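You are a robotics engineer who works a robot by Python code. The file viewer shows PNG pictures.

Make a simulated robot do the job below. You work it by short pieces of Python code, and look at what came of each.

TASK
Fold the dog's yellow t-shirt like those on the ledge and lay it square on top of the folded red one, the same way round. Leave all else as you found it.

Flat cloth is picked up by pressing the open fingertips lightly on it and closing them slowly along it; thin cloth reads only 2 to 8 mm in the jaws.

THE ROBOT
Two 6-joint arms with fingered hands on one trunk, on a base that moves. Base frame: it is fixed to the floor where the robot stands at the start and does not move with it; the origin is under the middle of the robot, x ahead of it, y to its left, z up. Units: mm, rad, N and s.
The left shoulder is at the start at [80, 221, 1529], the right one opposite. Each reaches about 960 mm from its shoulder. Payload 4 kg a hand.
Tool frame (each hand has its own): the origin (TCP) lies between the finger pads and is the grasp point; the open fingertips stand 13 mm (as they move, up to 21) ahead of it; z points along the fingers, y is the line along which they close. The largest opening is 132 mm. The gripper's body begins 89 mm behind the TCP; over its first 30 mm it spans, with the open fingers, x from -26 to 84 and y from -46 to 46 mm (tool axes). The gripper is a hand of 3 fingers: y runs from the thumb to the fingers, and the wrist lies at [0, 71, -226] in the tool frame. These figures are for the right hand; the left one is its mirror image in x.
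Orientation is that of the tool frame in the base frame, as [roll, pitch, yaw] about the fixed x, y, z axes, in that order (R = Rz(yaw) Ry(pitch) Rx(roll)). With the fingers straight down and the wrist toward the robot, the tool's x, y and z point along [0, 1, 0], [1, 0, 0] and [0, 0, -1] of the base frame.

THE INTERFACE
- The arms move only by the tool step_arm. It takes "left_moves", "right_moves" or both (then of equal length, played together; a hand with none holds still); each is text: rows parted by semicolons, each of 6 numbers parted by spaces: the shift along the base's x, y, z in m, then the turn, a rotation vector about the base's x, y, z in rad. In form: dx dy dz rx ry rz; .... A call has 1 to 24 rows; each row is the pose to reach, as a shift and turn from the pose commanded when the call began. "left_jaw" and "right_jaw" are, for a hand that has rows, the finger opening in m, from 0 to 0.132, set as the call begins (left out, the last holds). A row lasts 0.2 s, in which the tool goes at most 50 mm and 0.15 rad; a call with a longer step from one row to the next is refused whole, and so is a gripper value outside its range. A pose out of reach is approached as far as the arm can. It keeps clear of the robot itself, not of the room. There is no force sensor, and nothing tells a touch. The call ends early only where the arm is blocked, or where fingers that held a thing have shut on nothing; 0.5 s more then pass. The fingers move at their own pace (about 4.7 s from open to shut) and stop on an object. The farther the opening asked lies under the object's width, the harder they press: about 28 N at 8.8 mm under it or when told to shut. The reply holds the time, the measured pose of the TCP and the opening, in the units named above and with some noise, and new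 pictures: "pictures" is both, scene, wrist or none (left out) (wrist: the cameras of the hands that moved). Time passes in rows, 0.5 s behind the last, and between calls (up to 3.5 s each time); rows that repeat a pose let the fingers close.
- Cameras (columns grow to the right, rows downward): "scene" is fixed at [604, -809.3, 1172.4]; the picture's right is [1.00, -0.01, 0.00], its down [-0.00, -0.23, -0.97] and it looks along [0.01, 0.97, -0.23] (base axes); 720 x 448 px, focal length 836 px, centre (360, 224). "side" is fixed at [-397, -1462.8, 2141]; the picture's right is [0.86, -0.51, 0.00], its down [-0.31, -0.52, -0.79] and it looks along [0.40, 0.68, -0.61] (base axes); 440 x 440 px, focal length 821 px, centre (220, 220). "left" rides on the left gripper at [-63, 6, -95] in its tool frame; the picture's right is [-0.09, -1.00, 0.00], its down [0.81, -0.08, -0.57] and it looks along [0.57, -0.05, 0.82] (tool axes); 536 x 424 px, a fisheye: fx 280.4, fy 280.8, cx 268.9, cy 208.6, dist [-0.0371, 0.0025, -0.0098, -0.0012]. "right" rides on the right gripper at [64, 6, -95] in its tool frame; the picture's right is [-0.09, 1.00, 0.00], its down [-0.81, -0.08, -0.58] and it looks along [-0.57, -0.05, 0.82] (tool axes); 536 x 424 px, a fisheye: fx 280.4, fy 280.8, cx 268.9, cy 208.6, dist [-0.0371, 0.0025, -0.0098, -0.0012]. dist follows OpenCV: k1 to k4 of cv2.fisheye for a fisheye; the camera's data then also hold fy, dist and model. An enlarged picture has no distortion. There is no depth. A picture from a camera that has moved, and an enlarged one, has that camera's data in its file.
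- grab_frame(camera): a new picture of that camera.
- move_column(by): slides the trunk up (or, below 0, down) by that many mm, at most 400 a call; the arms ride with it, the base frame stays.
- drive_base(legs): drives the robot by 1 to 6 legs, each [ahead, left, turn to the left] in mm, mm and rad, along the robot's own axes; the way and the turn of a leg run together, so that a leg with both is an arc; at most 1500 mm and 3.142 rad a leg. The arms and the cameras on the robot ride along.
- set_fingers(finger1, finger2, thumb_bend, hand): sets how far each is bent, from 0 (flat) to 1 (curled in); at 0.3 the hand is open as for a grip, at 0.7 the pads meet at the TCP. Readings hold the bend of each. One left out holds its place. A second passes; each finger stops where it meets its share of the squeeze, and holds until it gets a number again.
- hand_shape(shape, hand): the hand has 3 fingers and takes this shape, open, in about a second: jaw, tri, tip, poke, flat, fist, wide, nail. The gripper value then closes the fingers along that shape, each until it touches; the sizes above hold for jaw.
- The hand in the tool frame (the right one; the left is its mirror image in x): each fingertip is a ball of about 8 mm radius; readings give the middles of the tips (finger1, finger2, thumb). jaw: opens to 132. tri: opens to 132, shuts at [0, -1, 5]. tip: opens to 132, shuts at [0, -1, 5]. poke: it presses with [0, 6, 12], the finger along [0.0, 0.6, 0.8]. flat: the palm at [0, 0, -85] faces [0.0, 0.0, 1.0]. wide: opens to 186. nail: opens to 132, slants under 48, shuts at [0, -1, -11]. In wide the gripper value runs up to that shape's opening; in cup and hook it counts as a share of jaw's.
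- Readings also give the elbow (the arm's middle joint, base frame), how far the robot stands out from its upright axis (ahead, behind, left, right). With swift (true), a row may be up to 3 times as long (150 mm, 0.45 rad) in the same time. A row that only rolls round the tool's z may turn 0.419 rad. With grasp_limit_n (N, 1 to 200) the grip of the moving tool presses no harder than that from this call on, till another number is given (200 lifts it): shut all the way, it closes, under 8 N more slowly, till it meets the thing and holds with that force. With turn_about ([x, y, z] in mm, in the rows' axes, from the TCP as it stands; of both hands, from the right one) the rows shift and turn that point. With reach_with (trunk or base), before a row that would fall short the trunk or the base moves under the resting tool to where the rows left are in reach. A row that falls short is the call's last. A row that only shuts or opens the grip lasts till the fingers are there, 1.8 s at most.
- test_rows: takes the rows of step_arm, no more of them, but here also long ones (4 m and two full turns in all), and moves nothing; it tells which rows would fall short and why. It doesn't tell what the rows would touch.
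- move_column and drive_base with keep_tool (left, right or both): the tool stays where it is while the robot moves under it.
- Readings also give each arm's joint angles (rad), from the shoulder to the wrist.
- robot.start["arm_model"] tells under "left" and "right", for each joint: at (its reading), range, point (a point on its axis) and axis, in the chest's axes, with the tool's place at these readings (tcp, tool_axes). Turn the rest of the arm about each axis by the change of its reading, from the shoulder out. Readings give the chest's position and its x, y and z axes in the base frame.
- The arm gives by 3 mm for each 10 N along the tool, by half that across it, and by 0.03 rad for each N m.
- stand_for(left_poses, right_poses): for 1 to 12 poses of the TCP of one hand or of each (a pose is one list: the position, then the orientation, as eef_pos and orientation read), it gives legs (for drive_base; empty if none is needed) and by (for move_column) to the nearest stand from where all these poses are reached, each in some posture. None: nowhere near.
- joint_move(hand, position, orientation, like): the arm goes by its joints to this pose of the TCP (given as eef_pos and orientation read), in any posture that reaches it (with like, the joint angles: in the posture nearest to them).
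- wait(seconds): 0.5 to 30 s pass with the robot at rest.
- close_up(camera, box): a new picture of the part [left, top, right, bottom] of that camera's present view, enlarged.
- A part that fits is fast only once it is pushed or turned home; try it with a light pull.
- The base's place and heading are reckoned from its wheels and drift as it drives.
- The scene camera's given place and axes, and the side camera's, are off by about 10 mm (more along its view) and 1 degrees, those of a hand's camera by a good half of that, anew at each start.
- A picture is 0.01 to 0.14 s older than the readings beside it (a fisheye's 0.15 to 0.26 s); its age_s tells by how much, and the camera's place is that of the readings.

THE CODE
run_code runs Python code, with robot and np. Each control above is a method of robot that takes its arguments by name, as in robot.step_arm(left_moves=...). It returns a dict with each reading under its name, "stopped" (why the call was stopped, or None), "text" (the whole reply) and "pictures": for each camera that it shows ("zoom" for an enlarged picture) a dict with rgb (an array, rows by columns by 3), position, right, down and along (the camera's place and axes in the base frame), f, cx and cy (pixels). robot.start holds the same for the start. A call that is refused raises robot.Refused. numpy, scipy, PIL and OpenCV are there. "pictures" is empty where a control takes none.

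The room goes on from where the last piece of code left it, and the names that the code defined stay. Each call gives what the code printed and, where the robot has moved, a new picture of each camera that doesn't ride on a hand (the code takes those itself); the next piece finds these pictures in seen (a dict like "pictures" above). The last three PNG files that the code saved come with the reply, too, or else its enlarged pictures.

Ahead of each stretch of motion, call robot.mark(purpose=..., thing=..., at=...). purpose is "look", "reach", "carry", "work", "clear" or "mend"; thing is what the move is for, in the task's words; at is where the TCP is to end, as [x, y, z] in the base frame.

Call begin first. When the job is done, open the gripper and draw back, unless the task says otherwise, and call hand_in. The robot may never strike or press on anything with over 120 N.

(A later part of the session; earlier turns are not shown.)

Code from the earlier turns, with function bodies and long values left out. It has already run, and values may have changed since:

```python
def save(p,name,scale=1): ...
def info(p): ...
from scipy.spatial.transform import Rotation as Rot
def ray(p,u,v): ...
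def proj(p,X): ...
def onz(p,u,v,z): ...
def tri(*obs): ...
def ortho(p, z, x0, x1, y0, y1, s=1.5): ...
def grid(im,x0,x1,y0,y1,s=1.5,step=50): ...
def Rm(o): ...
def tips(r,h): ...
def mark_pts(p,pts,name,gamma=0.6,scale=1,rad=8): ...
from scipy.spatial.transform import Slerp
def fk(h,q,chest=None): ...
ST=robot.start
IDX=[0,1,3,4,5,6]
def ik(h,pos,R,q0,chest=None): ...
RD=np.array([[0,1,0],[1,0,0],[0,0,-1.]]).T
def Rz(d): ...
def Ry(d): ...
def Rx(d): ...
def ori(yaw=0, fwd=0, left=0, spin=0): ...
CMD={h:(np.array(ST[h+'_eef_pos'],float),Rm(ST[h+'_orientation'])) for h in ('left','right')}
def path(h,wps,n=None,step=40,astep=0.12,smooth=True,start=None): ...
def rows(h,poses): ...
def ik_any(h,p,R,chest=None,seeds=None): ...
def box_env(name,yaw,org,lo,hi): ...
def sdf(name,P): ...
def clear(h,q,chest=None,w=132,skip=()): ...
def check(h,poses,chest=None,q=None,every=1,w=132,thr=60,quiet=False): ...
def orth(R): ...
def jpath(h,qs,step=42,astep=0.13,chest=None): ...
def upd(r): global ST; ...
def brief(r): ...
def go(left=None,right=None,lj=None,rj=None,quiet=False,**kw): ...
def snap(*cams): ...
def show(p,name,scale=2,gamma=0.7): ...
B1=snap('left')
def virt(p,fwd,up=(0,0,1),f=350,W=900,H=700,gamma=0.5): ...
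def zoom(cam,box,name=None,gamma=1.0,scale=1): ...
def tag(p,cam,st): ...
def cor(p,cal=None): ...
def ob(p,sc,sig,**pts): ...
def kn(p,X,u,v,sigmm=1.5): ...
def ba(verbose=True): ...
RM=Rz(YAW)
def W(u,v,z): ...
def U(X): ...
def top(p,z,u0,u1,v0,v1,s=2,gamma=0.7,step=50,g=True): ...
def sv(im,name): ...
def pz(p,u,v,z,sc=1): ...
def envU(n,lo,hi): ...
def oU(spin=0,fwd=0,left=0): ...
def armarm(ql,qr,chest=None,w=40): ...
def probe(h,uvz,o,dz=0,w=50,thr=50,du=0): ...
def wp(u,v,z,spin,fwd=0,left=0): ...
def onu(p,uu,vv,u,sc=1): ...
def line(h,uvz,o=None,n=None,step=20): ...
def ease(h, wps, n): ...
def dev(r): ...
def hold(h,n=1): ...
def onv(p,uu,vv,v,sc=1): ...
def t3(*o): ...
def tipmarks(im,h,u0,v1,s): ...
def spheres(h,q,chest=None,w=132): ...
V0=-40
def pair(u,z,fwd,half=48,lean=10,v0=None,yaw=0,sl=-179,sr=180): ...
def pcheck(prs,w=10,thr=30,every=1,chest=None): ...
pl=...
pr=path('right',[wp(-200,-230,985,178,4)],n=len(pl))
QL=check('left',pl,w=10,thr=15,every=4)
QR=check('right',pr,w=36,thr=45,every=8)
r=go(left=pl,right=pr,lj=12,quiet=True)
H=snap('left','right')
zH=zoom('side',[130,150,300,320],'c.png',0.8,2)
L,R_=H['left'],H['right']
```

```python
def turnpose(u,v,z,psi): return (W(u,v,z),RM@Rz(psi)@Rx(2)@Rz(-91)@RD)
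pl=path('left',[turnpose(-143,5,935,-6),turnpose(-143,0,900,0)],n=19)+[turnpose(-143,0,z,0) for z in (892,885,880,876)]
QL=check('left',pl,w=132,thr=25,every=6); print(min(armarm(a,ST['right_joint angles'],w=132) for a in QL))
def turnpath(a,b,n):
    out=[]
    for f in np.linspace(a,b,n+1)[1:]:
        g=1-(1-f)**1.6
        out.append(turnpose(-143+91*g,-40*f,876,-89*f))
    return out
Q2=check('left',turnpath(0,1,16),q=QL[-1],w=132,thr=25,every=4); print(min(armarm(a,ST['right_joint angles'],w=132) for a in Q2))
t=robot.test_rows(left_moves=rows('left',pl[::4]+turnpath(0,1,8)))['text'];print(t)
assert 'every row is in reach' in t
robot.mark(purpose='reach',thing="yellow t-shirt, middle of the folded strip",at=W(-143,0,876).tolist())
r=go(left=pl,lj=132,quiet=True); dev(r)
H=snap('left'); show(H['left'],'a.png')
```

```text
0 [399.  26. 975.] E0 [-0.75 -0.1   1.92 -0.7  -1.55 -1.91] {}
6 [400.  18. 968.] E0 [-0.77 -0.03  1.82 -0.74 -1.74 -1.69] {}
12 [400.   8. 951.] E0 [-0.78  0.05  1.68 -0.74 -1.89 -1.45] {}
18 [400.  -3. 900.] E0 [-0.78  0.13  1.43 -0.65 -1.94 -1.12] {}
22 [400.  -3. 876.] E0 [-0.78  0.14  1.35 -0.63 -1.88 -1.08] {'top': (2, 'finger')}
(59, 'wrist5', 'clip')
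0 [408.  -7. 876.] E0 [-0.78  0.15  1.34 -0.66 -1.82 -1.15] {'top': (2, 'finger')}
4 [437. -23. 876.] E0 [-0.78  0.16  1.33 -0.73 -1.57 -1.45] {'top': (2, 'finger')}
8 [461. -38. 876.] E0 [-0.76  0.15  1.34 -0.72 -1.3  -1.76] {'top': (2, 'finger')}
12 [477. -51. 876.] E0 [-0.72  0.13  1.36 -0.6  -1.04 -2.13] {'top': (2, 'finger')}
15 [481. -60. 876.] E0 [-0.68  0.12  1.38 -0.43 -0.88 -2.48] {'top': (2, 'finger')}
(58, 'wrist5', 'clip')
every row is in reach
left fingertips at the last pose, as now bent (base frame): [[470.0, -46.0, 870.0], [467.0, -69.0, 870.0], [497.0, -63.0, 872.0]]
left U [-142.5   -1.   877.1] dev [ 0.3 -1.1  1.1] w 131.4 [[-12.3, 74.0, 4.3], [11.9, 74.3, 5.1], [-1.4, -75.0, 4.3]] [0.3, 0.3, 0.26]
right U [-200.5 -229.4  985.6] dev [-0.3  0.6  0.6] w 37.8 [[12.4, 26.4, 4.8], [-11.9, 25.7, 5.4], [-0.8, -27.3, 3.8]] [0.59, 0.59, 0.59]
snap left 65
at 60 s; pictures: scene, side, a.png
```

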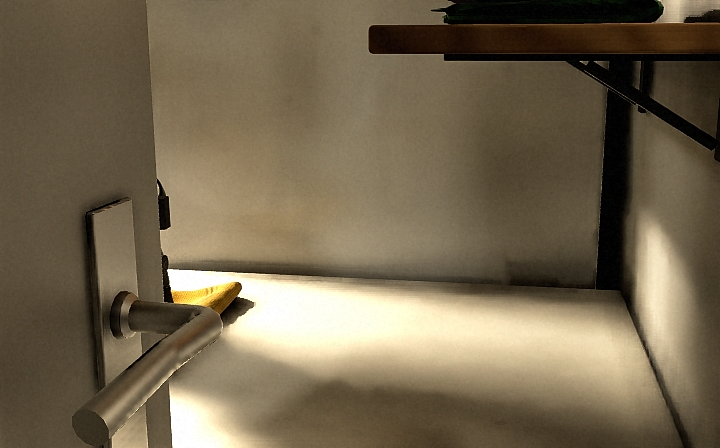

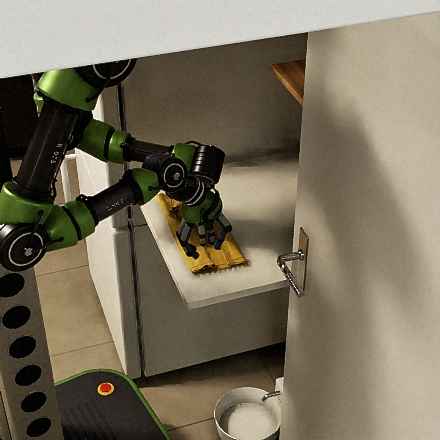

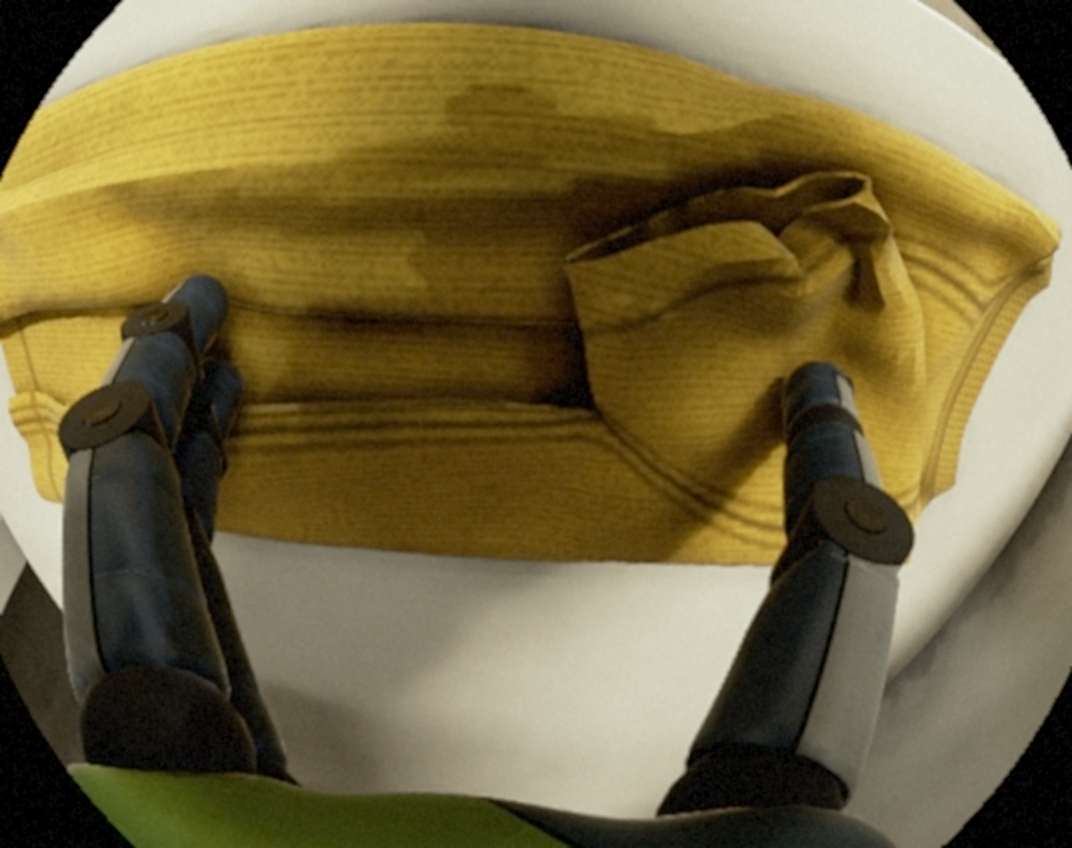

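```python
def turnpath(a,b,n):
    out=[]
    for f in np.linspace(a,b,n+1)[1:]:
        g=1-(1-f)**1.6
        out.append(turnpose(-143+91*g,-40*f,875.3,-89*f))
    return out
robot.mark(purpose='work',thing="turn the yellow t-shirt's strip so that the collar points away",at=W(-52,-40,876).tolist())
r=go(left=turnpath(0,0.35,8),quiet=True); dev(r)
H=snap('left','right'); show(H['left'],'a.png'); show(H['right'],'b.png')
```

```text
left U [-97.2 -15.2 876.6] dev [ 0.3 -1.3  1.3] w 131.7 [[-12.3, 75.2, 4.9], [11.9, 74.3, 5.1], [-1.4, -75.0, 4.3]] [0.3, 0.3, 0.25]
right U [-200.8 -229.6  985.7] dev [-0.7  0.5  0.7] w 37.8 [[12.4, 26.4, 4.8], [-11.9, 25.7, 5.4], [-0.8, -27.3, 3.8]] [0.59, 0.59, 0.59]
snap left 66
snap right 67
at 63 s; pictures: scene, side, a.png, b.png
```

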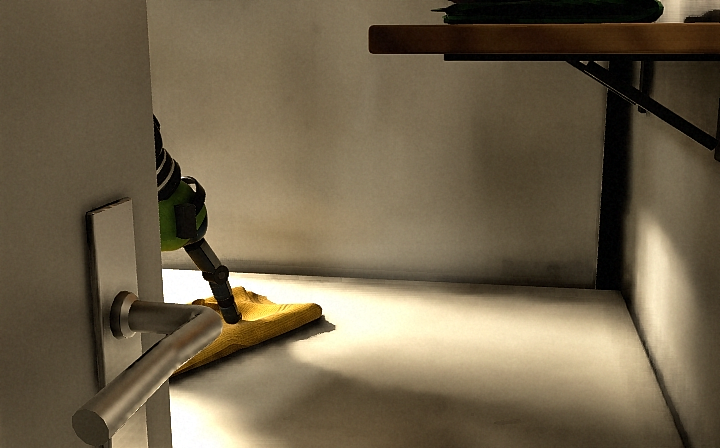

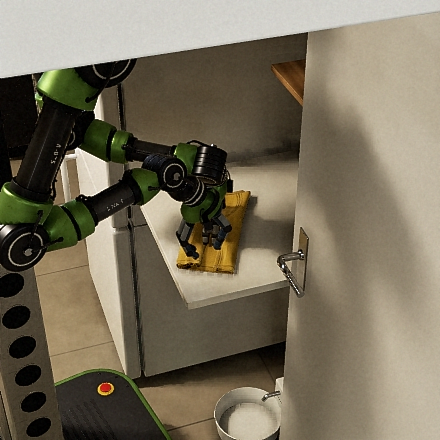

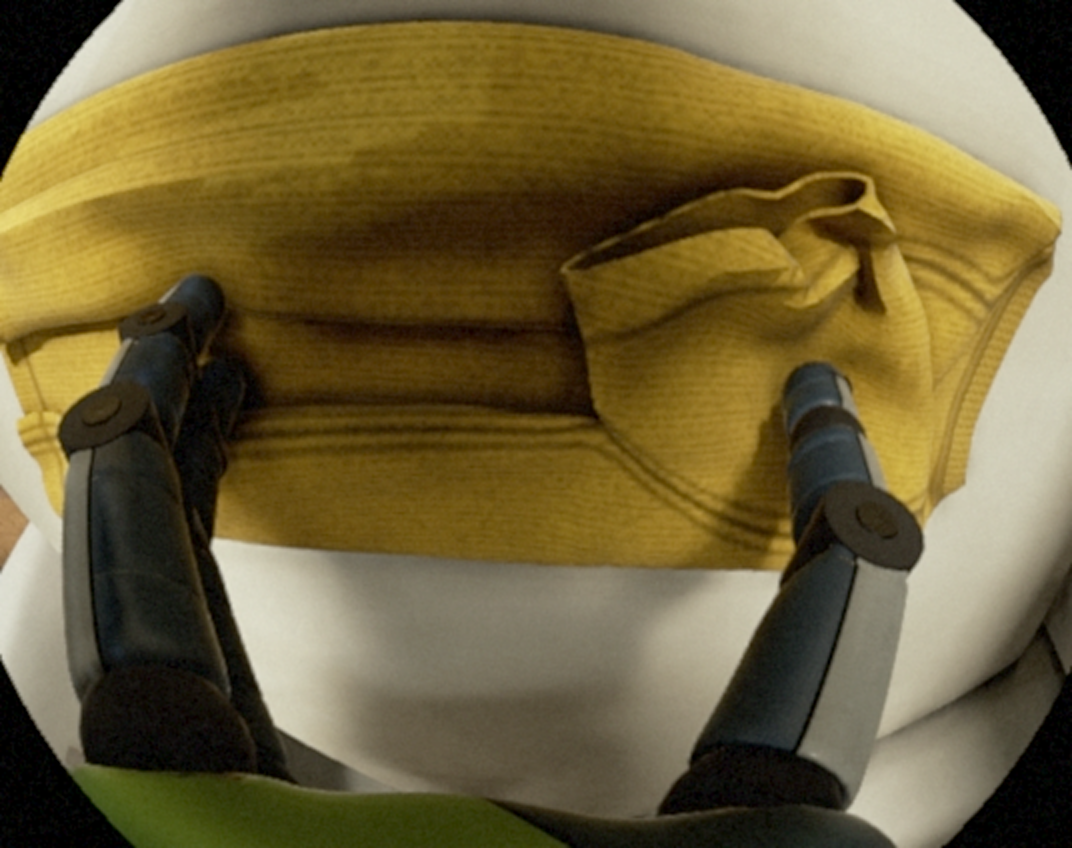

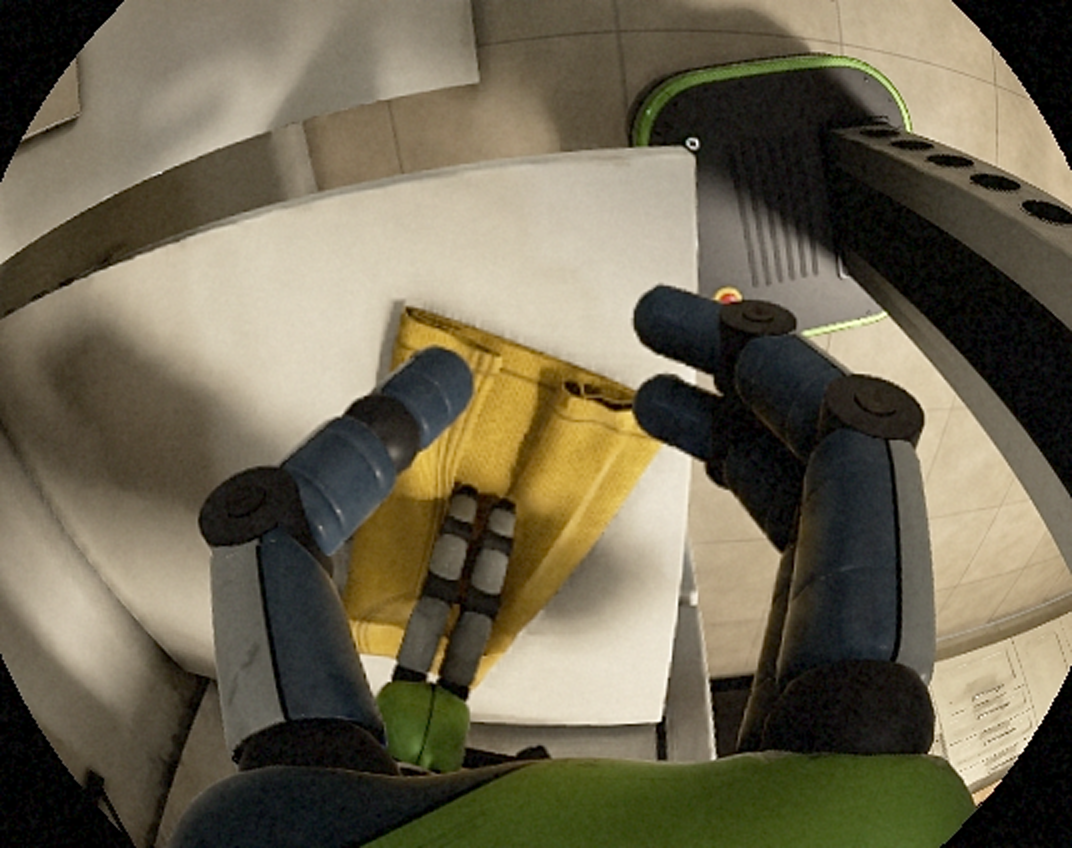

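```python
pl=turnpath(0.35,1,13)+[turnpose(-52,-40,875.3,-92)]
r=go(left=pl,quiet=True); dev(r); print(r['left_joint angles'])
H=snap('left','right'); show(H['left'],'a.png')
zH=zoom('side',[130,150,300,320])
sv(np.vstack([top(H['left'],872,-280,160,-150,70,2,step=20),top(H['right'],872,-280,160,-150,70,2,step=20)]),'b.png')
z_=zoom('scene',[150,250,430,425],'c.png',0.7,1.5)
```

```text
left U [-50.9 -41.9 877.1] dev [ 0.8 -2.1  1.8] w 131.1 [[-12.6, 74.2, 5.6], [11.9, 74.3, 5.1], [-1.4, -75.0, 4.3]] [0.3, 0.3, 0.3]
right U [-200.6 -229.7  985.6] dev [-0.5  0.4  0.6] w 37.8 [[12.4, 26.4, 4.8], [-11.9, 25.7, 5.4], [-0.8, -27.3, 3.8]] [0.59, 0.59, 0.59]
[-0.681, 0.119, 0.0, 1.389, -0.384, -0.873, -2.546]
snap left 68
snap right 69
zoom side 70 None
zoom scene 71 c.png
at 66 s; pictures: scene, side, a.png, b.png, c.png
```

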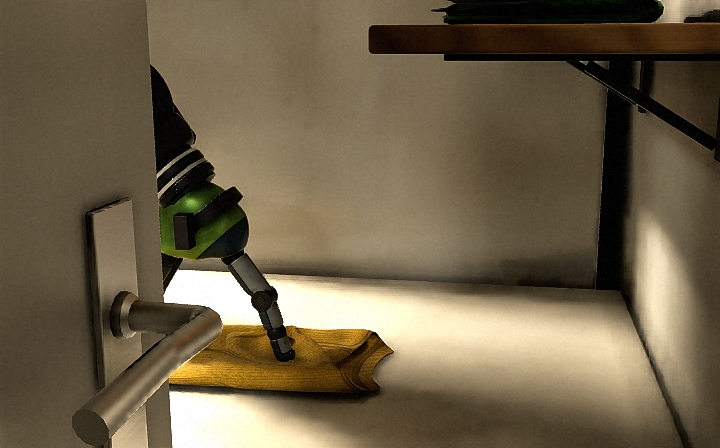

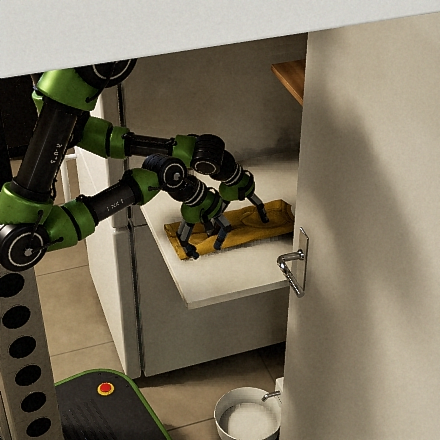

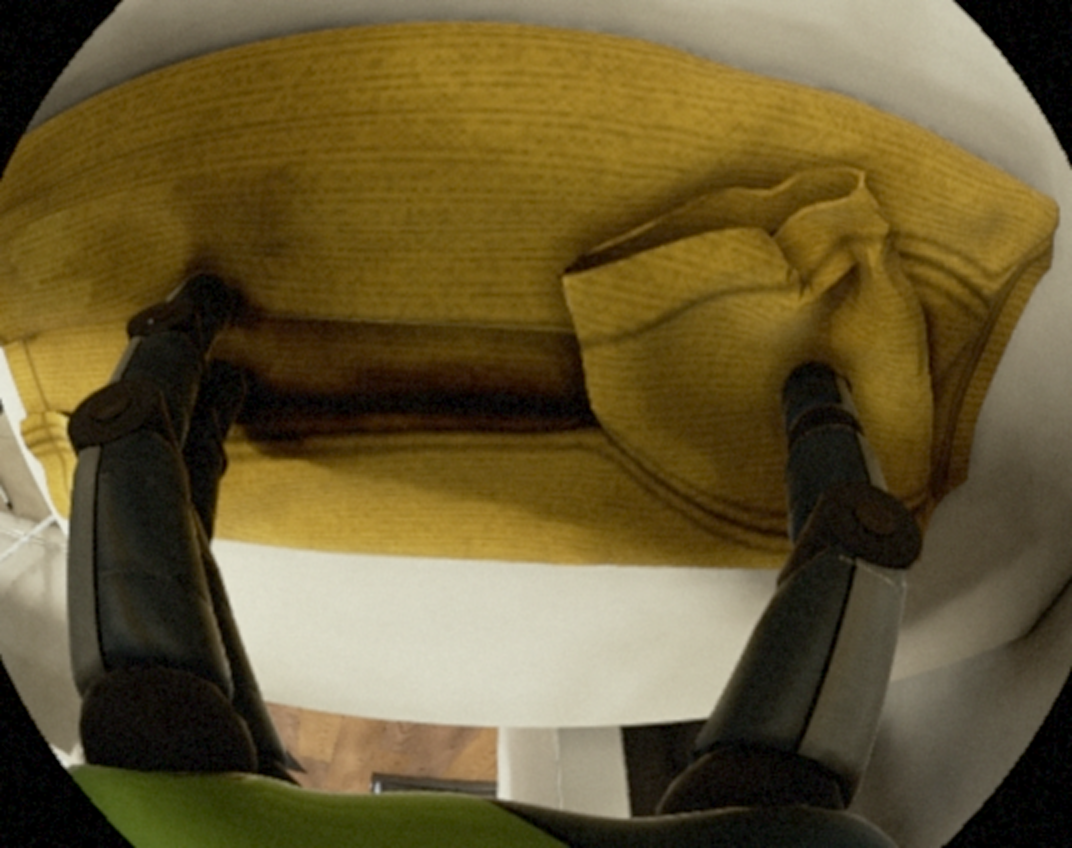

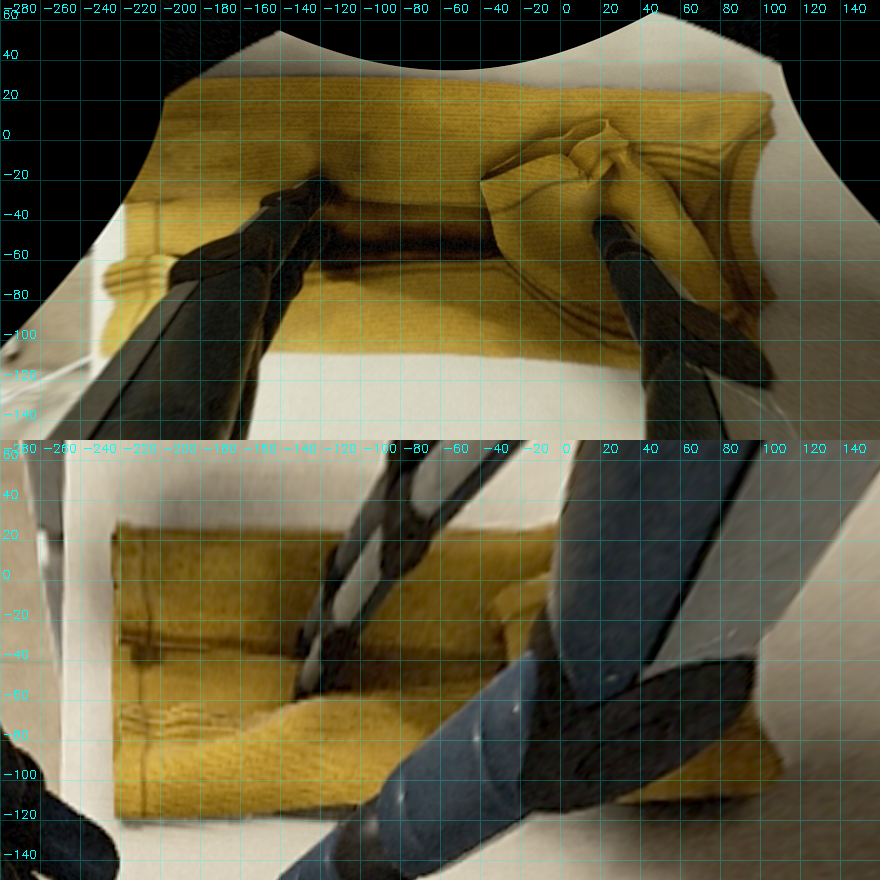

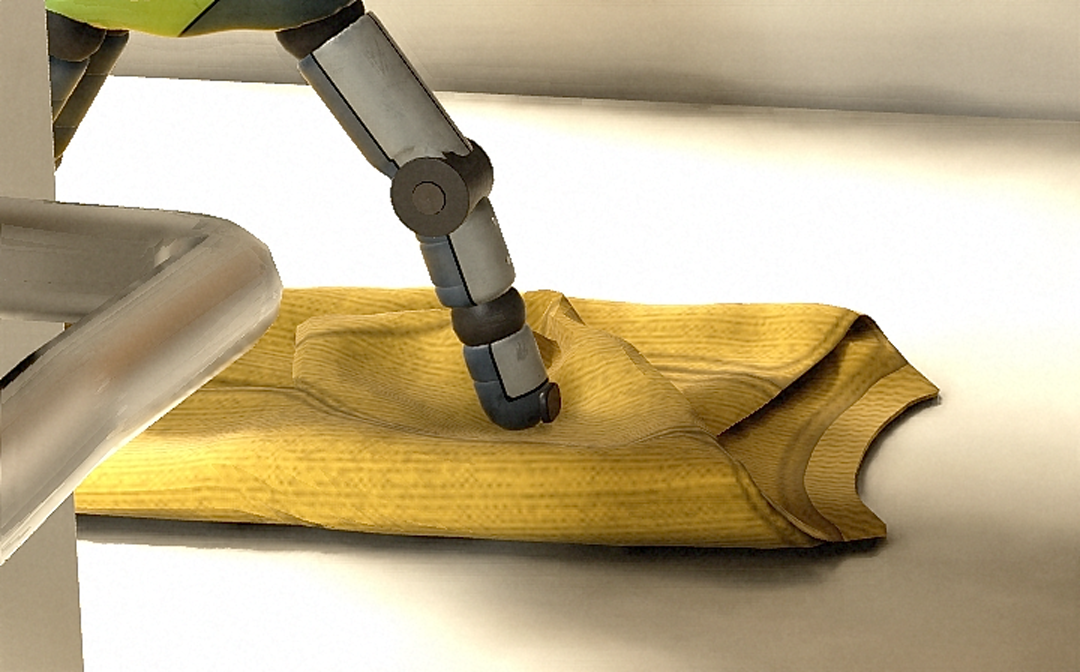

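```python
for dz in (-70,-130):
    ch=np.array(ST['chest position'])+[0,0,dz]; print('dz',dz)
    key=[pair(*k,lean=7,half=47) for k in [(-205,900,8),(-205,878,8),(-150,980,0),(-50,1020,-5),(60,950,-10),(100,880,-12),(70,1060,15),(50,1200,45),(70,1330,62),(160,1395,72),(310,1390,72),(250,1310,64),(180,1228,52),(120,1235,52)]]
    pcheck(key,chest=ch)
```

```text
dz -70
0 [-205.    7.  900.] [-0.76 -0.4   2.12 -0.42 -0.97 -2.41] [-0.77 -0.51  2.19 -0.66 -1.13 -2.03] (14, 'clip', 'clip') {'top': (25, 'finger')} {'top': (25, 'finger')}
1 [-205.    7.  878.] [-0.76 -0.4   2.06 -0.43 -0.92 -2.38] [-0.77 -0.5   2.12 -0.68 -1.08 -1.98] (14, 'clip', 'clip') {'top': (3, 'finger')} {'top': (3, 'finger')}
2 [-150.    7.  980.] [-0.61 -0.14  2.18 -0.19 -1.36 -2.68] [-0.49 -0.29  2.31 -0.34 -1.4  -2.47] (14, 'clip', 'clip') {} {}
3 [ -50.    7. 1020.] [-0.49  0.2   1.94 -0.09 -1.52 -2.79] [-0.28  0.04  2.14 -0.18 -1.58 -2.68] (14, 'clip', 'clip') {} {}
4 [ 60.   7. 950.] [-0.42  0.47  1.33 -0.04 -1.27 -2.84] [-0.15  0.28  1.62 -0.08 -1.37 -2.75] (14, 'clip', 'clip') {'ledge': (29, 'wrist')} {'ledge': (29, 'wrist')}
5 [100.   7. 880.] [-0.4   0.64  0.84 -0.02 -0.99 -2.85] [-0.12  0.39  1.25 -0.06 -1.15 -2.76] (14, 'clip', 'clip') {'ledge': (4, 'wrist5'), 'top': (6, 'finger')} {'ledge': (4, 'wrist5'), 'top': (6, 'finger')}
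6 [  70.    7. 1060.] [-0.46  0.31  1.8  -0.16 -1.16 -2.83] [-0.23  0.15  2.03 -0.26 -1.24 -2.74] (14, 'clip', 'clip') {} {}
7 [  50.    7. 1200.] [-0.54  0.16  2.19 -0.35 -0.9  -2.8 ] [-0.36  0.02  2.37 -0.55 -0.99 -2.69] (14, 'clip', 'clip') {} {}
8 [  70.    7. 1330.] [-0.54  0.28  2.27 -0.37 -0.8  -2.86] [-0.37  0.17  2.45 -0.59 -0.9  -2.8 ] (14, 'clip', 'clip') {} {}
9 [ 160.    7. 1395.] [-0.48  0.49  2.01 -0.35 -0.56 -2.86] [-0.25  0.37  2.23 -0.5  -0.69 -2.83] (14, 'clip', 'clip') {'cab': (18, 'palm')} {'cab': (18, 'palm')}
10 [ 310.    7. 1390.] [-0.4   0.78  1.42 -0.46 -0.27 -2.69] [-0.12  0.62  1.73 -0.48 -0.43 -2.74] (14, 'clip', 'clip') {'cab': (23, 'palm')} {'cab': (23, 'palm')}
11 [ 250.    7. 1310.] [-0.43  0.59  1.63 -0.37 -0.43 -2.77] [-0.16  0.43  1.9  -0.48 -0.56 -2.74] (14, 'clip', 'clip') {} {}
12 [ 180.    7. 1228.] [-0.46  0.41  1.82 -0.31 -0.65 -2.81] [-0.21  0.26  2.05 -0.45 -0.76 -2.74] (14, 'clip', 'clip') {'pile': (-7, 'finger')} {'pile': (-7, 'finger')}
13 [ 120.    7. 1235.] [-0.49  0.29  2.03 -0.33 -0.74 -2.81] [-0.28  0.15  2.23 -0.51 -0.84 -2.73] (14, 'clip', 'clip') {'pile': (21, 'finger')} {'pile': (21, 'finger')}
dz -130
0 [-205.    7.  900.] [-0.76 -0.38  2.28 -0.38 -1.14 -2.49] [-0.77 -0.49  2.35 -0.62 -1.28 -2.15] (14, 'clip', 'clip') {'top': (25, 'finger')} {'top': (25, 'finger')}
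1 [-205.    7.  878.] [-0.76 -0.39  2.22 -0.39 -1.08 -2.46] [-0.77 -0.5   2.29 -0.63 -1.22 -2.1 ] (14, 'clip', 'clip') {'top': (3, 'finger')} {'top': (3, 'finger')}
2 [-150.    7.  980.] [-0.61 -0.06  2.3  -0.19 -1.56 -2.72] [-0.49 -0.2   2.43 -0.34 -1.6  -2.54] (14, 'clip', 'clip') {} {}
3 [ -50.    7. 1020.] [-0.49  0.28  2.02 -0.09 -1.69 -2.81] [-0.28  0.14  2.23 -0.18 -1.76 -2.71] (14, 'clip', 'clip') {} {}
4 [ 60.   7. 950.] [-0.42  0.5   1.45 -0.04 -1.43 -2.84] [-0.15  0.32  1.73 -0.08 -1.53 -2.76] (14, 'clip', 'clip') {'ledge': (29, 'wrist')} {'ledge': (29, 'wrist')}
5 [100.   7. 880.] [-0.4   0.62  1.06 -0.02 -1.18 -2.85] [-0.12  0.4   1.42 -0.06 -1.32 -2.77] (14, 'clip', 'clip') {'ledge': (4, 'wrist5'), 'top': (6, 'finger')} {'ledge': (4, 'wrist5'), 'top': (6, 'finger')}
6 [  70.    7. 1060.] [-0.46  0.39  1.88 -0.15 -1.32 -2.85] [-0.23  0.24  2.11 -0.25 -1.41 -2.78] (14, 'clip', 'clip') {} {}
7 [  50.    7. 1200.] [-0.54  0.28  2.26 -0.31 -1.07 -2.87] [-0.36  0.16  2.44 -0.5  -1.17 -2.81] (14, 'clip', 'clip') {} {}
8 [  70.    7. 1330.] [-0.54  0.43  2.3  -0.32 -0.97 -2.94] [-0.37  0.34  2.48 -0.51 -1.08 -2.93] (14, 'clip', 'clip') {} {}
9 [ 160.    7. 1395.] [-0.48  0.62  2.02 -0.29 -0.7  -2.93] [-0.25  0.52  2.25 -0.42 -0.84 -2.94] (14, 'clip', 'clip') {'cab': (18, 'palm')} {'cab': (18, 'palm')}
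10 [ 310.    7. 1390.] [-0.4   0.88  1.43 -0.33 -0.37 -2.82] [-0.12  0.73  1.75 -0.38 -0.55 -2.85] (14, 'clip', 'clip') {'cab': (23, 'palm')} {'cab': (23, 'palm')}
11 [ 250.    7. 1310.] [-0.43  0.68  1.67 -0.29 -0.55 -2.86] [-0.16  0.54  1.94 -0.39 -0.7  -2.84] (14, 'clip', 'clip') {} {}
12 [ 180.    7. 1228.] [-0.46  0.5   1.87 -0.26 -0.79 -2.87] [-0.21  0.37  2.11 -0.39 -0.91 -2.83] (14, 'clip', 'clip') {'pile': (-7, 'finger')} {'pile': (-7, 'finger')}
13 [ 120.    7. 1235.] [-0.49  0.4   2.08 -0.29 -0.9  -2.88] [-0.28  0.28  2.29 -0.44 -1.01 -2.83] (14, 'clip', 'clip') {'pile': (21, 'finger')} {'pile': (21, 'finger')}
at 66 s; pictures: none, as the robot has not moved
```

```python
V0=-44
robot.mark(purpose='clear',thing="yellow t-shirt's strip",at=W(-52,-40,920).tolist())
r=go(left=[turnpose(-52,-40,z,-92) for z in (886,904,925)],quiet=True)
a,b=pair(-205,985,7,half=47,lean=8)
pl=path('left',[(W(-110,-5,970),pair(-110,970,3,lean=6)[0][1]),a],n=16)
pr=path('right',[b],n=16)
QL=check('left',pl,w=100,thr=25,every=5); QR=check('right',pr,w=36,thr=25,every=5); print([armarm(x,y,w=60)[0] for x,y in zip(QL,QR)])
t=robot.test_rows(left_moves=rows('left',pl),right_moves=rows('right',pr))['text'];print(t)
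assert 'every row is in reach' in t
robot.mark(purpose='reach',thing="yellow t-shirt, both hem corners",at=W(-205,3,877).tolist())
r=go(left=pl,right=pr,lj=38,rj=38,quiet=True); dev(r)
J0=snap('left','right')
r=robot.move_column(by=-70); upd(r); print(r['stopped'],r['chest position'])
for h in('left','right'): CMD[h]=(CMD[h][0]+[0,0,-70],CMD[h][1])
dev(r)
J=snap('left','right'); show(J['left'],'a.png'); show(J['right'],'b.png')
sv(np.vstack([top(J0['left'],872,-280,160,-150,70,2,step=20),top(J0['right'],872,-280,160,-150,70,2,step=20)]),'c.png')
```

```text
0 [476. -52. 933.] E0 [-0.66  0.07  1.6  -0.33 -1.01 -2.63] {}
5 [442. -20. 965.] E0 [-0.62 -0.07  1.85 -0.26 -1.08 -2.63] {}
10 [397.  -1. 979.] E0 [-0.65 -0.22  2.02 -0.28 -1.07 -2.58] {}
15 [339.  11. 985.] E0 [-0.76 -0.39  2.16 -0.37 -1.03 -2.44] {}
0 [ 302. -210.  985.] E0 [-0.2  -0.67  2.33 -0.34 -0.96 -2.63] {}
5 [ 308. -167.  985.] E0 [-0.41 -0.63  2.31 -0.46 -1.02 -2.39] {}
10 [ 315. -124.  985.] E0 [-0.59 -0.58  2.28 -0.54 -1.09 -2.22] {}
15 [322. -81. 985.] E0 [-0.73 -0.52  2.24 -0.6  -1.14 -2.09] {}
[105, 105, 105, 105, 104, 102, 100, 97, 93, 84, 73, 62, 50, 39, 28, 19]
every row is in reach
left fingertips at the last pose, as now bent (base frame): [[270.0, 34.0, 969.0], [265.0, 11.0, 972.0], [414.0, -2.0, 989.0]]
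right fingertips at the last pose, as now bent (base frame): [[294.0, -87.0, 976.0], [298.0, -63.0, 979.0], [348.0, -85.0, 985.0]]
left U [-204.3    3.3  984.8] dev [ 0.7  0.1 -0.2] w 37.5 [[-12.2, 26.8, 5.9], [11.6, 26.8, 5.3], [0.1, -28.4, 4.3]] [0.59, 0.59, 0.59]
right U [-206.   -90.4  986.1] dev [-0.9  0.8  1.1] w 39.3 [[11.4, 27.0, 5.0], [-12.3, 26.6, 4.7], [0.2, -28.2, 3.7]] [0.58, 0.59, 0.58]
snap left 72
snap right 73
None [0.9, -0.3, 1458.0]
left U [-204.8    2.9  915.4] dev [ 0.2 -0.2  0.4] w 37.5 [[-12.2, 26.8, 5.9], [11.6, 26.8, 5.3], [0.1, -28.4, 4.3]] [0.59, 0.59, 0.59]
right U [-206.2  -89.9  916.8] dev [-1.   1.3  1.8] w 39.3 [[11.4, 27.0, 5.0], [-12.3, 26.6, 4.7], [0.2, -28.2, 3.7]] [0.58, 0.59, 0.58]
snap left 74
snap right 75
at 72 s; pictures: scene, side, a.png, b.png, c.png
```

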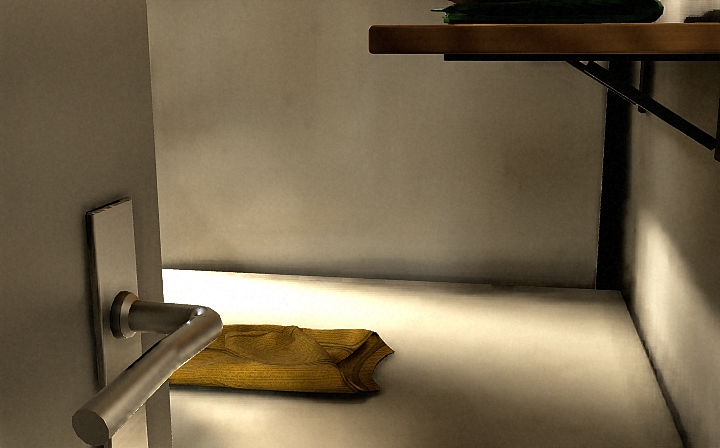

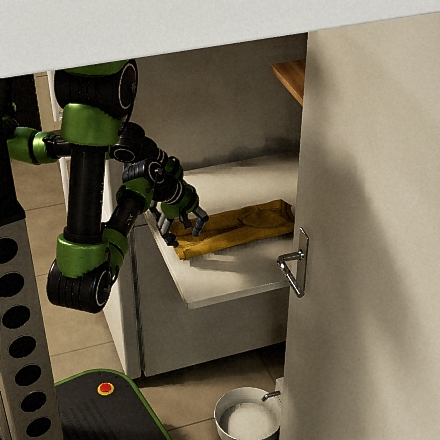

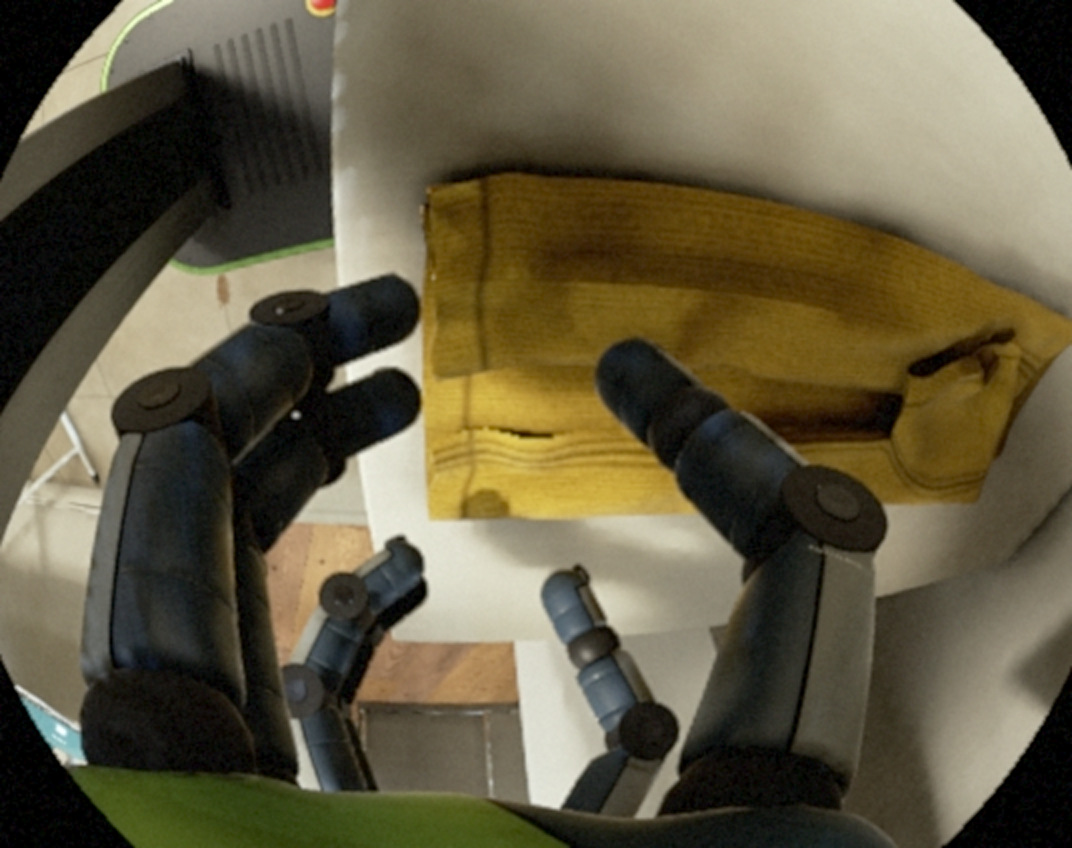

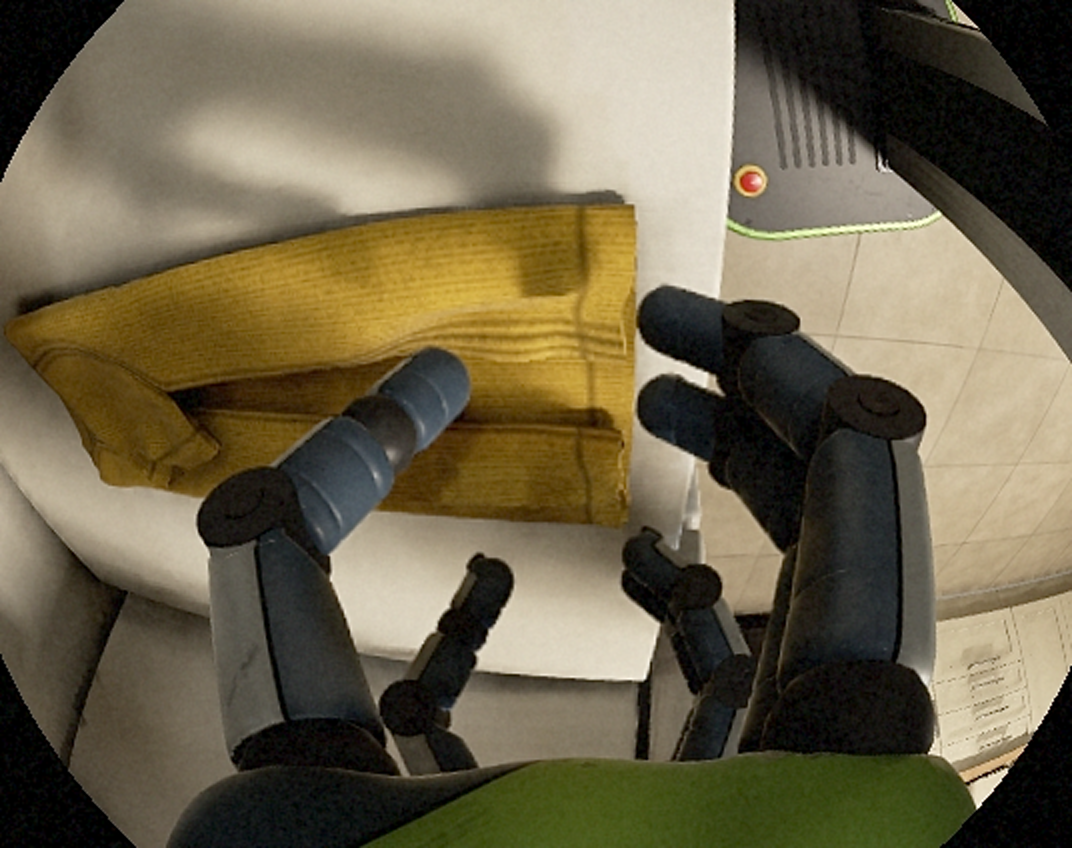

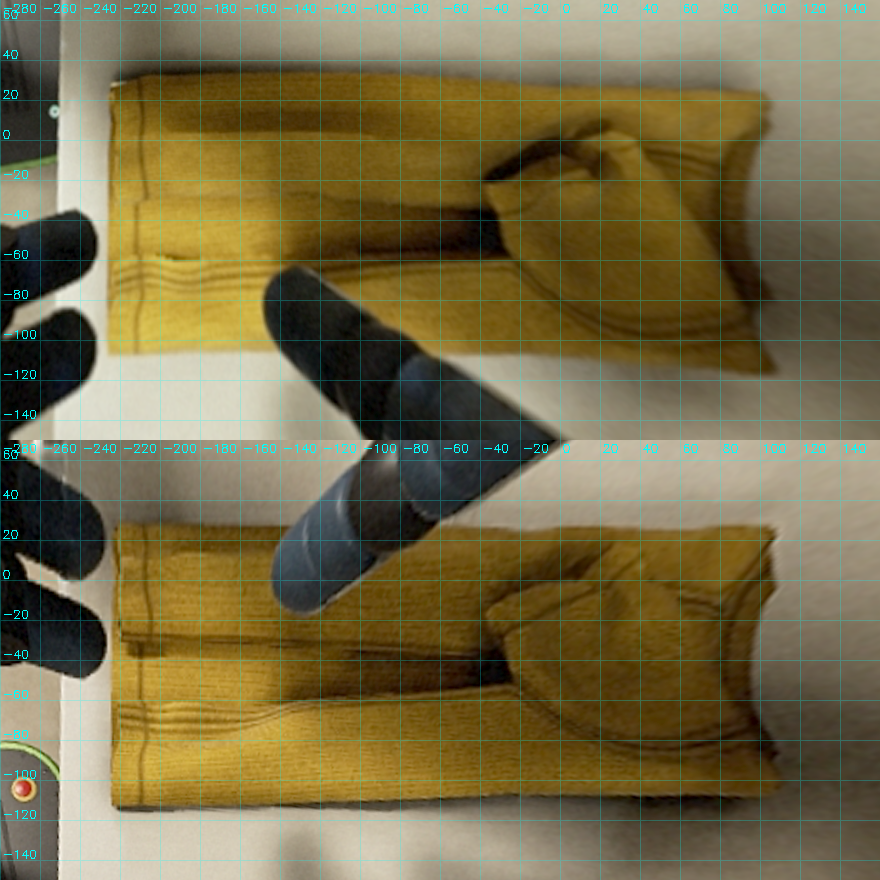

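```python
print('collar tips',pz(z_,938,392,864,1.5),pz(z_,885,530,864,1.5),'neck',pz(z_,858,490,863,1.5),'shA',t3((z_,866,317,1.5),(H['left'],1058,215,2)))
def pairpath(keys,n,**kw):
    ks=[pair(*k[:3],**{**kw,**(k[3] if len(k)>3 else {})}) for k in keys]
    # same timing for both hands
    from scipy.interpolate import PchipInterpolator
    out=[];c=None
    for hi,h in enumerate(('left','right')):
        P=np.array([CMD[h][0]]+[k[hi][0] for k in ks]); Rs=[CMD[h][1]]+[k[hi][1] for k in ks]
        if c is None:
            c=np.r_[0,np.cumsum([max(np.linalg.norm(P[i]-P[i-1])/40,np.linalg.norm(Rot.from_matrix(Rs[i]@Rs[i-1].T).as_rotvec())/0.12,1e-3) for i in range(1,len(P))])]
        ts=np.linspace(0,c[-1],n+1)[1:]; ts[-1]=c[-1]
        sl=Slerp(c,Rot.from_matrix(np.array(Rs))); pp=PchipInterpolator(c,P)(ts)
        out.append([(pp[i],sl(ts[i]).as_matrix()) for i in range(n)])
    return out
V0=-42; HK=dict(half=47.5,lean=6)
pl,pr=pairpath([(-206,888,2)],3,**HK)
for z in (879,874):
    a,b=pair(-206,z,2,**HK); pl.append(a);pr.append(b)
r=go(left=pl,right=pr,quiet=True); dev(r)
zl=zoom('left',[170,70,370,270]); zr=zoom('right',[170,70,370,270])
sv(np.hstack([mark_pts(zl,[],None,0.6),mark_pts(zr,[],None,0.6)]),'a.png')
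dz=[r[h+'_eef_pos'][2]-CMD[h][0][2] for h in('left','right')]
if min(dz)>1.0 and max(dz)<5.5:
    robot.mark(purpose='work',thing="pinch the yellow t-shirt's hem corners",at=W(-206,5,874).tolist())
    r=go(left=hold('left',2),right=hold('right',2),lj=0,rj=0,quiet=True); dev(r)
    zl=zoom('left',[170,70,370,270]); zr=zoom('right',[170,70,370,270])
    sv(np.hstack([mark_pts(zl,[],None,0.6),mark_pts(zr,[],None,0.6)]),'b.png')
    z2_=zoom('side',[140,190,230,280],'c.png',0.7,2)
```

```text
collar tips [121.1   2.2 864. ] [119.5 -83.4 864. ] neck [109.8 -59.8 863. ] shA (array([ 99.9,  20.4, 876. ]), [0.2, 0.2])
left U [-205.2    5.5  876.7] dev [ 0.8 -0.2  2.7] w 37.8 [[-12.2, 26.8, 5.9], [11.6, 26.8, 5.3], [0.1, -28.4, 4.3]] [0.59, 0.59, 0.59]
right U [-207.8  -88.4  876.5] dev [-1.6  1.4  2.5] w 39.6 [[11.4, 27.0, 5.0], [-12.3, 26.6, 4.7], [-0.2, -29.2, 4.2]] [0.59, 0.59, 0.58]
zoom left 76 None
zoom right 77 None
left U [-204.8    4.9  876.3] dev [ 1.  -0.8  2.3] w 3.0 [[-11.8, 5.0, 5.2], [11.8, 1.3, 4.7], [-0.1, -15.7, 2.6]] [0.71, 0.72, 0.65]
right U [-207.3  -87.8  876.4] dev [-1.   1.9  2.4] w 1.2 [[11.3, 3.5, 4.9], [-12.4, 2.5, 5.6], [-0.3, -12.1, 3.2]] [0.72, 0.72, 0.67]
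zoom left 78 None
zoom right 79 None
zoom side 80 c.png
at 78 s; pictures: scene, side, a.png, b.png, c.png
```

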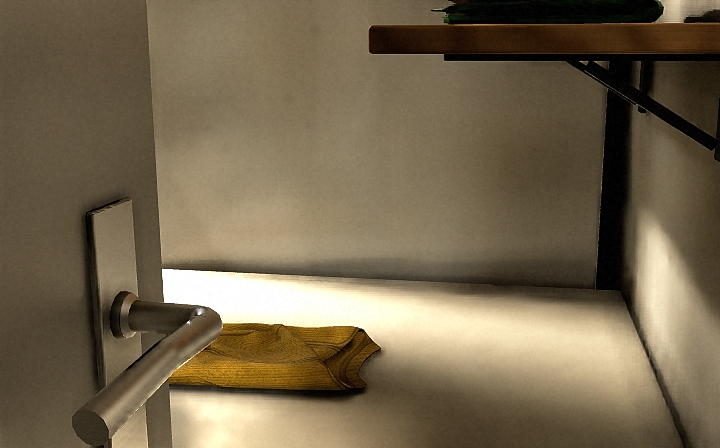

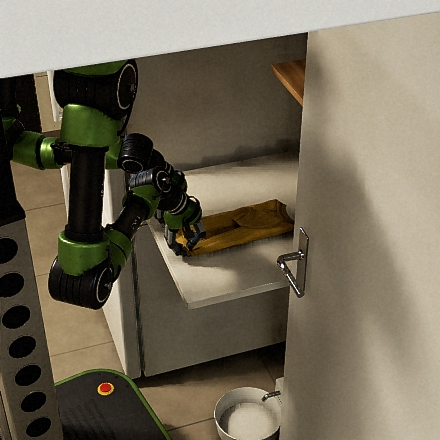

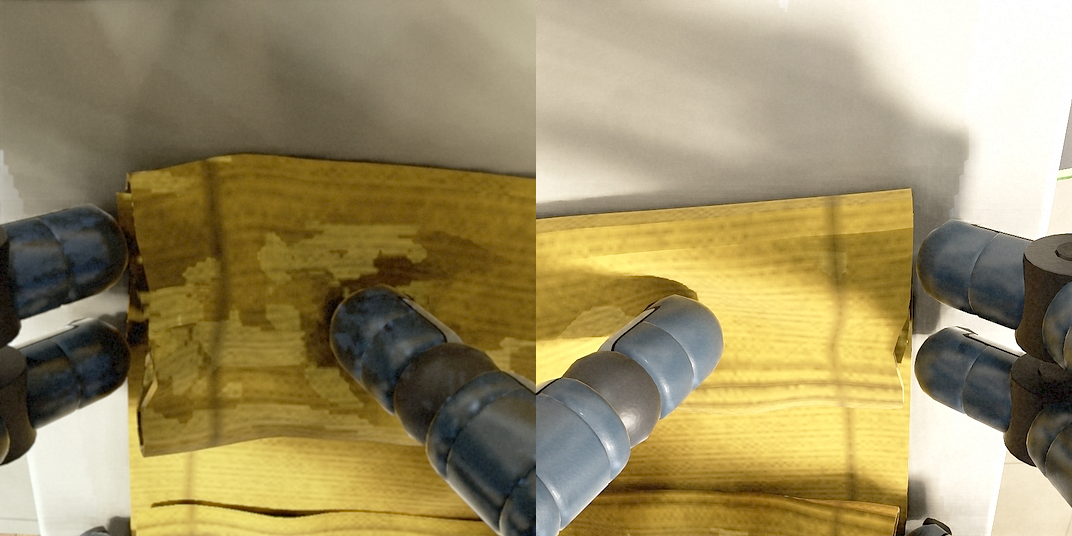

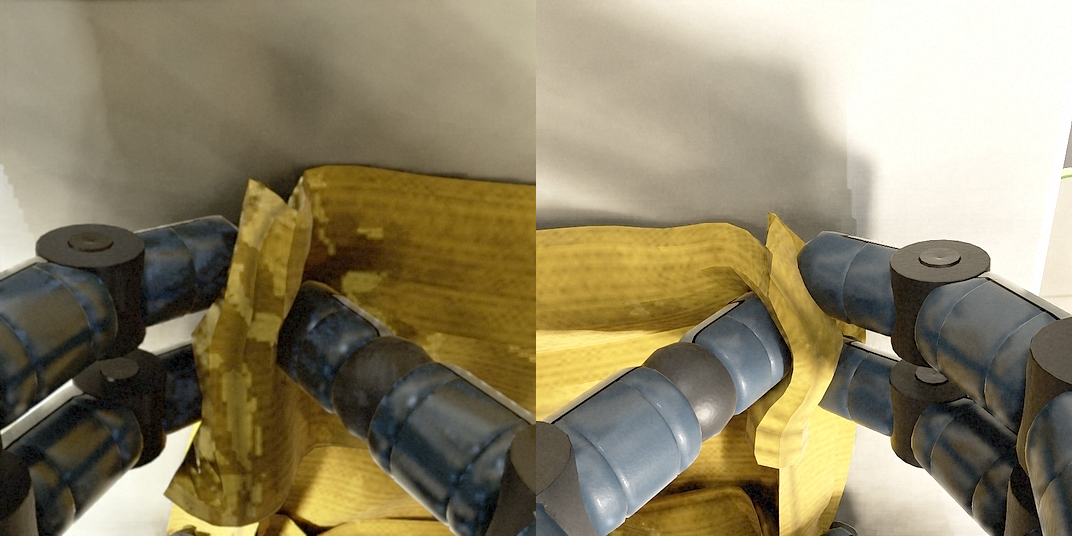

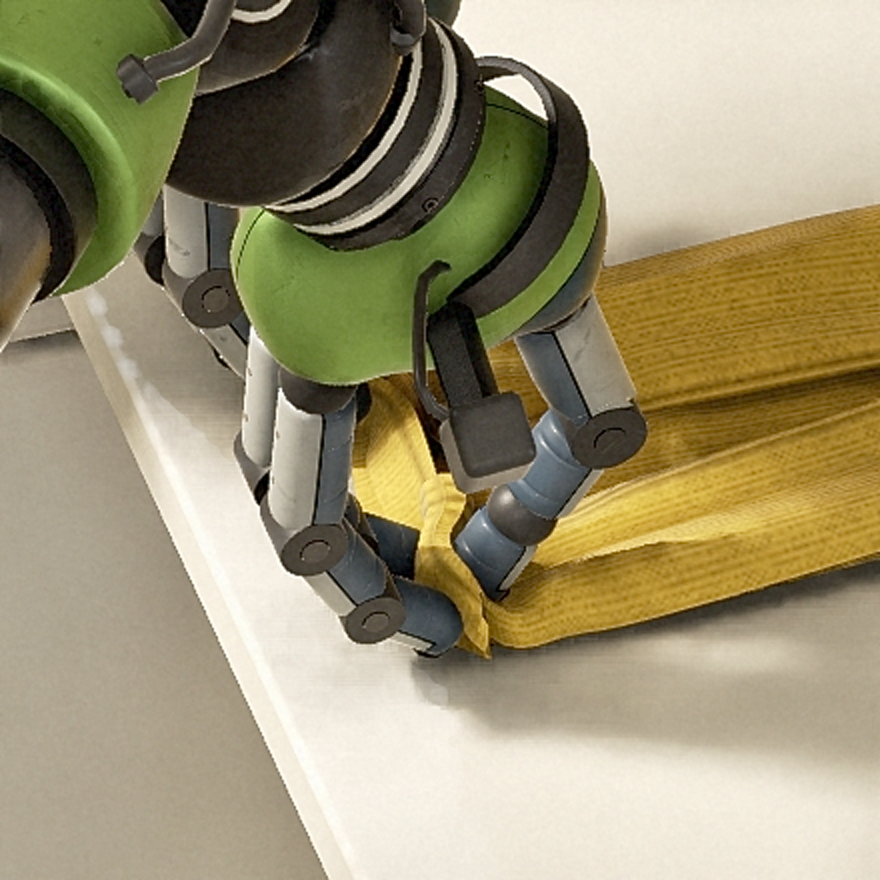

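```python
pl,pr=pairpath([(-200,900,2),(-172,945,0),(-120,977,-3),(-62,985,-6)],10,**HK)
pcheck(list(zip(pl,pr)),every=3,thr=20)
robot.mark(purpose='work',thing="fold the yellow t-shirt's hem up to the collar",at=W(66,5,898).tolist())
r=go(left=pl,right=pr,quiet=True); dev(r)
K=snap('left','right'); show(K['left'],'a.png'); show(K['right'],'b.png')
z2_=zoom('side',[160,140,310,290],'c.png',0.7,2)
```

```text
0 [-202.    6.  894.] [-0.73 -0.33  2.08 -0.33 -1.09 -2.49] [-0.67 -0.46  2.17 -0.51 -1.17 -2.17] (11, 'clip', 'clip') {} {}
3 [-172.    5.  945.] [-0.66 -0.21  2.14 -0.24 -1.27 -2.62] [-0.55 -0.36  2.26 -0.4  -1.31 -2.38] (11, 'clip', 'clip') {} {}
6 [-121.    6.  977.] [-0.58 -0.03  2.07 -0.17 -1.41 -2.72] [-0.4  -0.19  2.23 -0.27 -1.44 -2.56] (11, 'clip', 'clip') {} {}
9 [-62.   5. 985.] [-0.51  0.15  1.89 -0.11 -1.46 -2.78] [-0.29 -0.02  2.09 -0.19 -1.5  -2.66] (11, 'clip', 'clip') {} {}
left U [-60.7   5.1 984.6] dev [ 1.2 -0.6 -0.4] w 2.7 [[-12.4, 5.3, 5.9], [12.3, 1.8, 5.7], [0.3, -15.3, 3.7]] [0.71, 0.72, 0.65]
right U [-62.8 -89.4 985.6] dev [-0.7  0.2  0.6] w 0.6 [[11.3, 3.5, 4.9], [-12.1, 3.6, 5.4], [0.2, -11.5, 3.3]] [0.72, 0.72, 0.67]
snap left 81
snap right 82
zoom side 83 c.png
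at 81 s; pictures: scene, side, a.png, b.png, c.png
```

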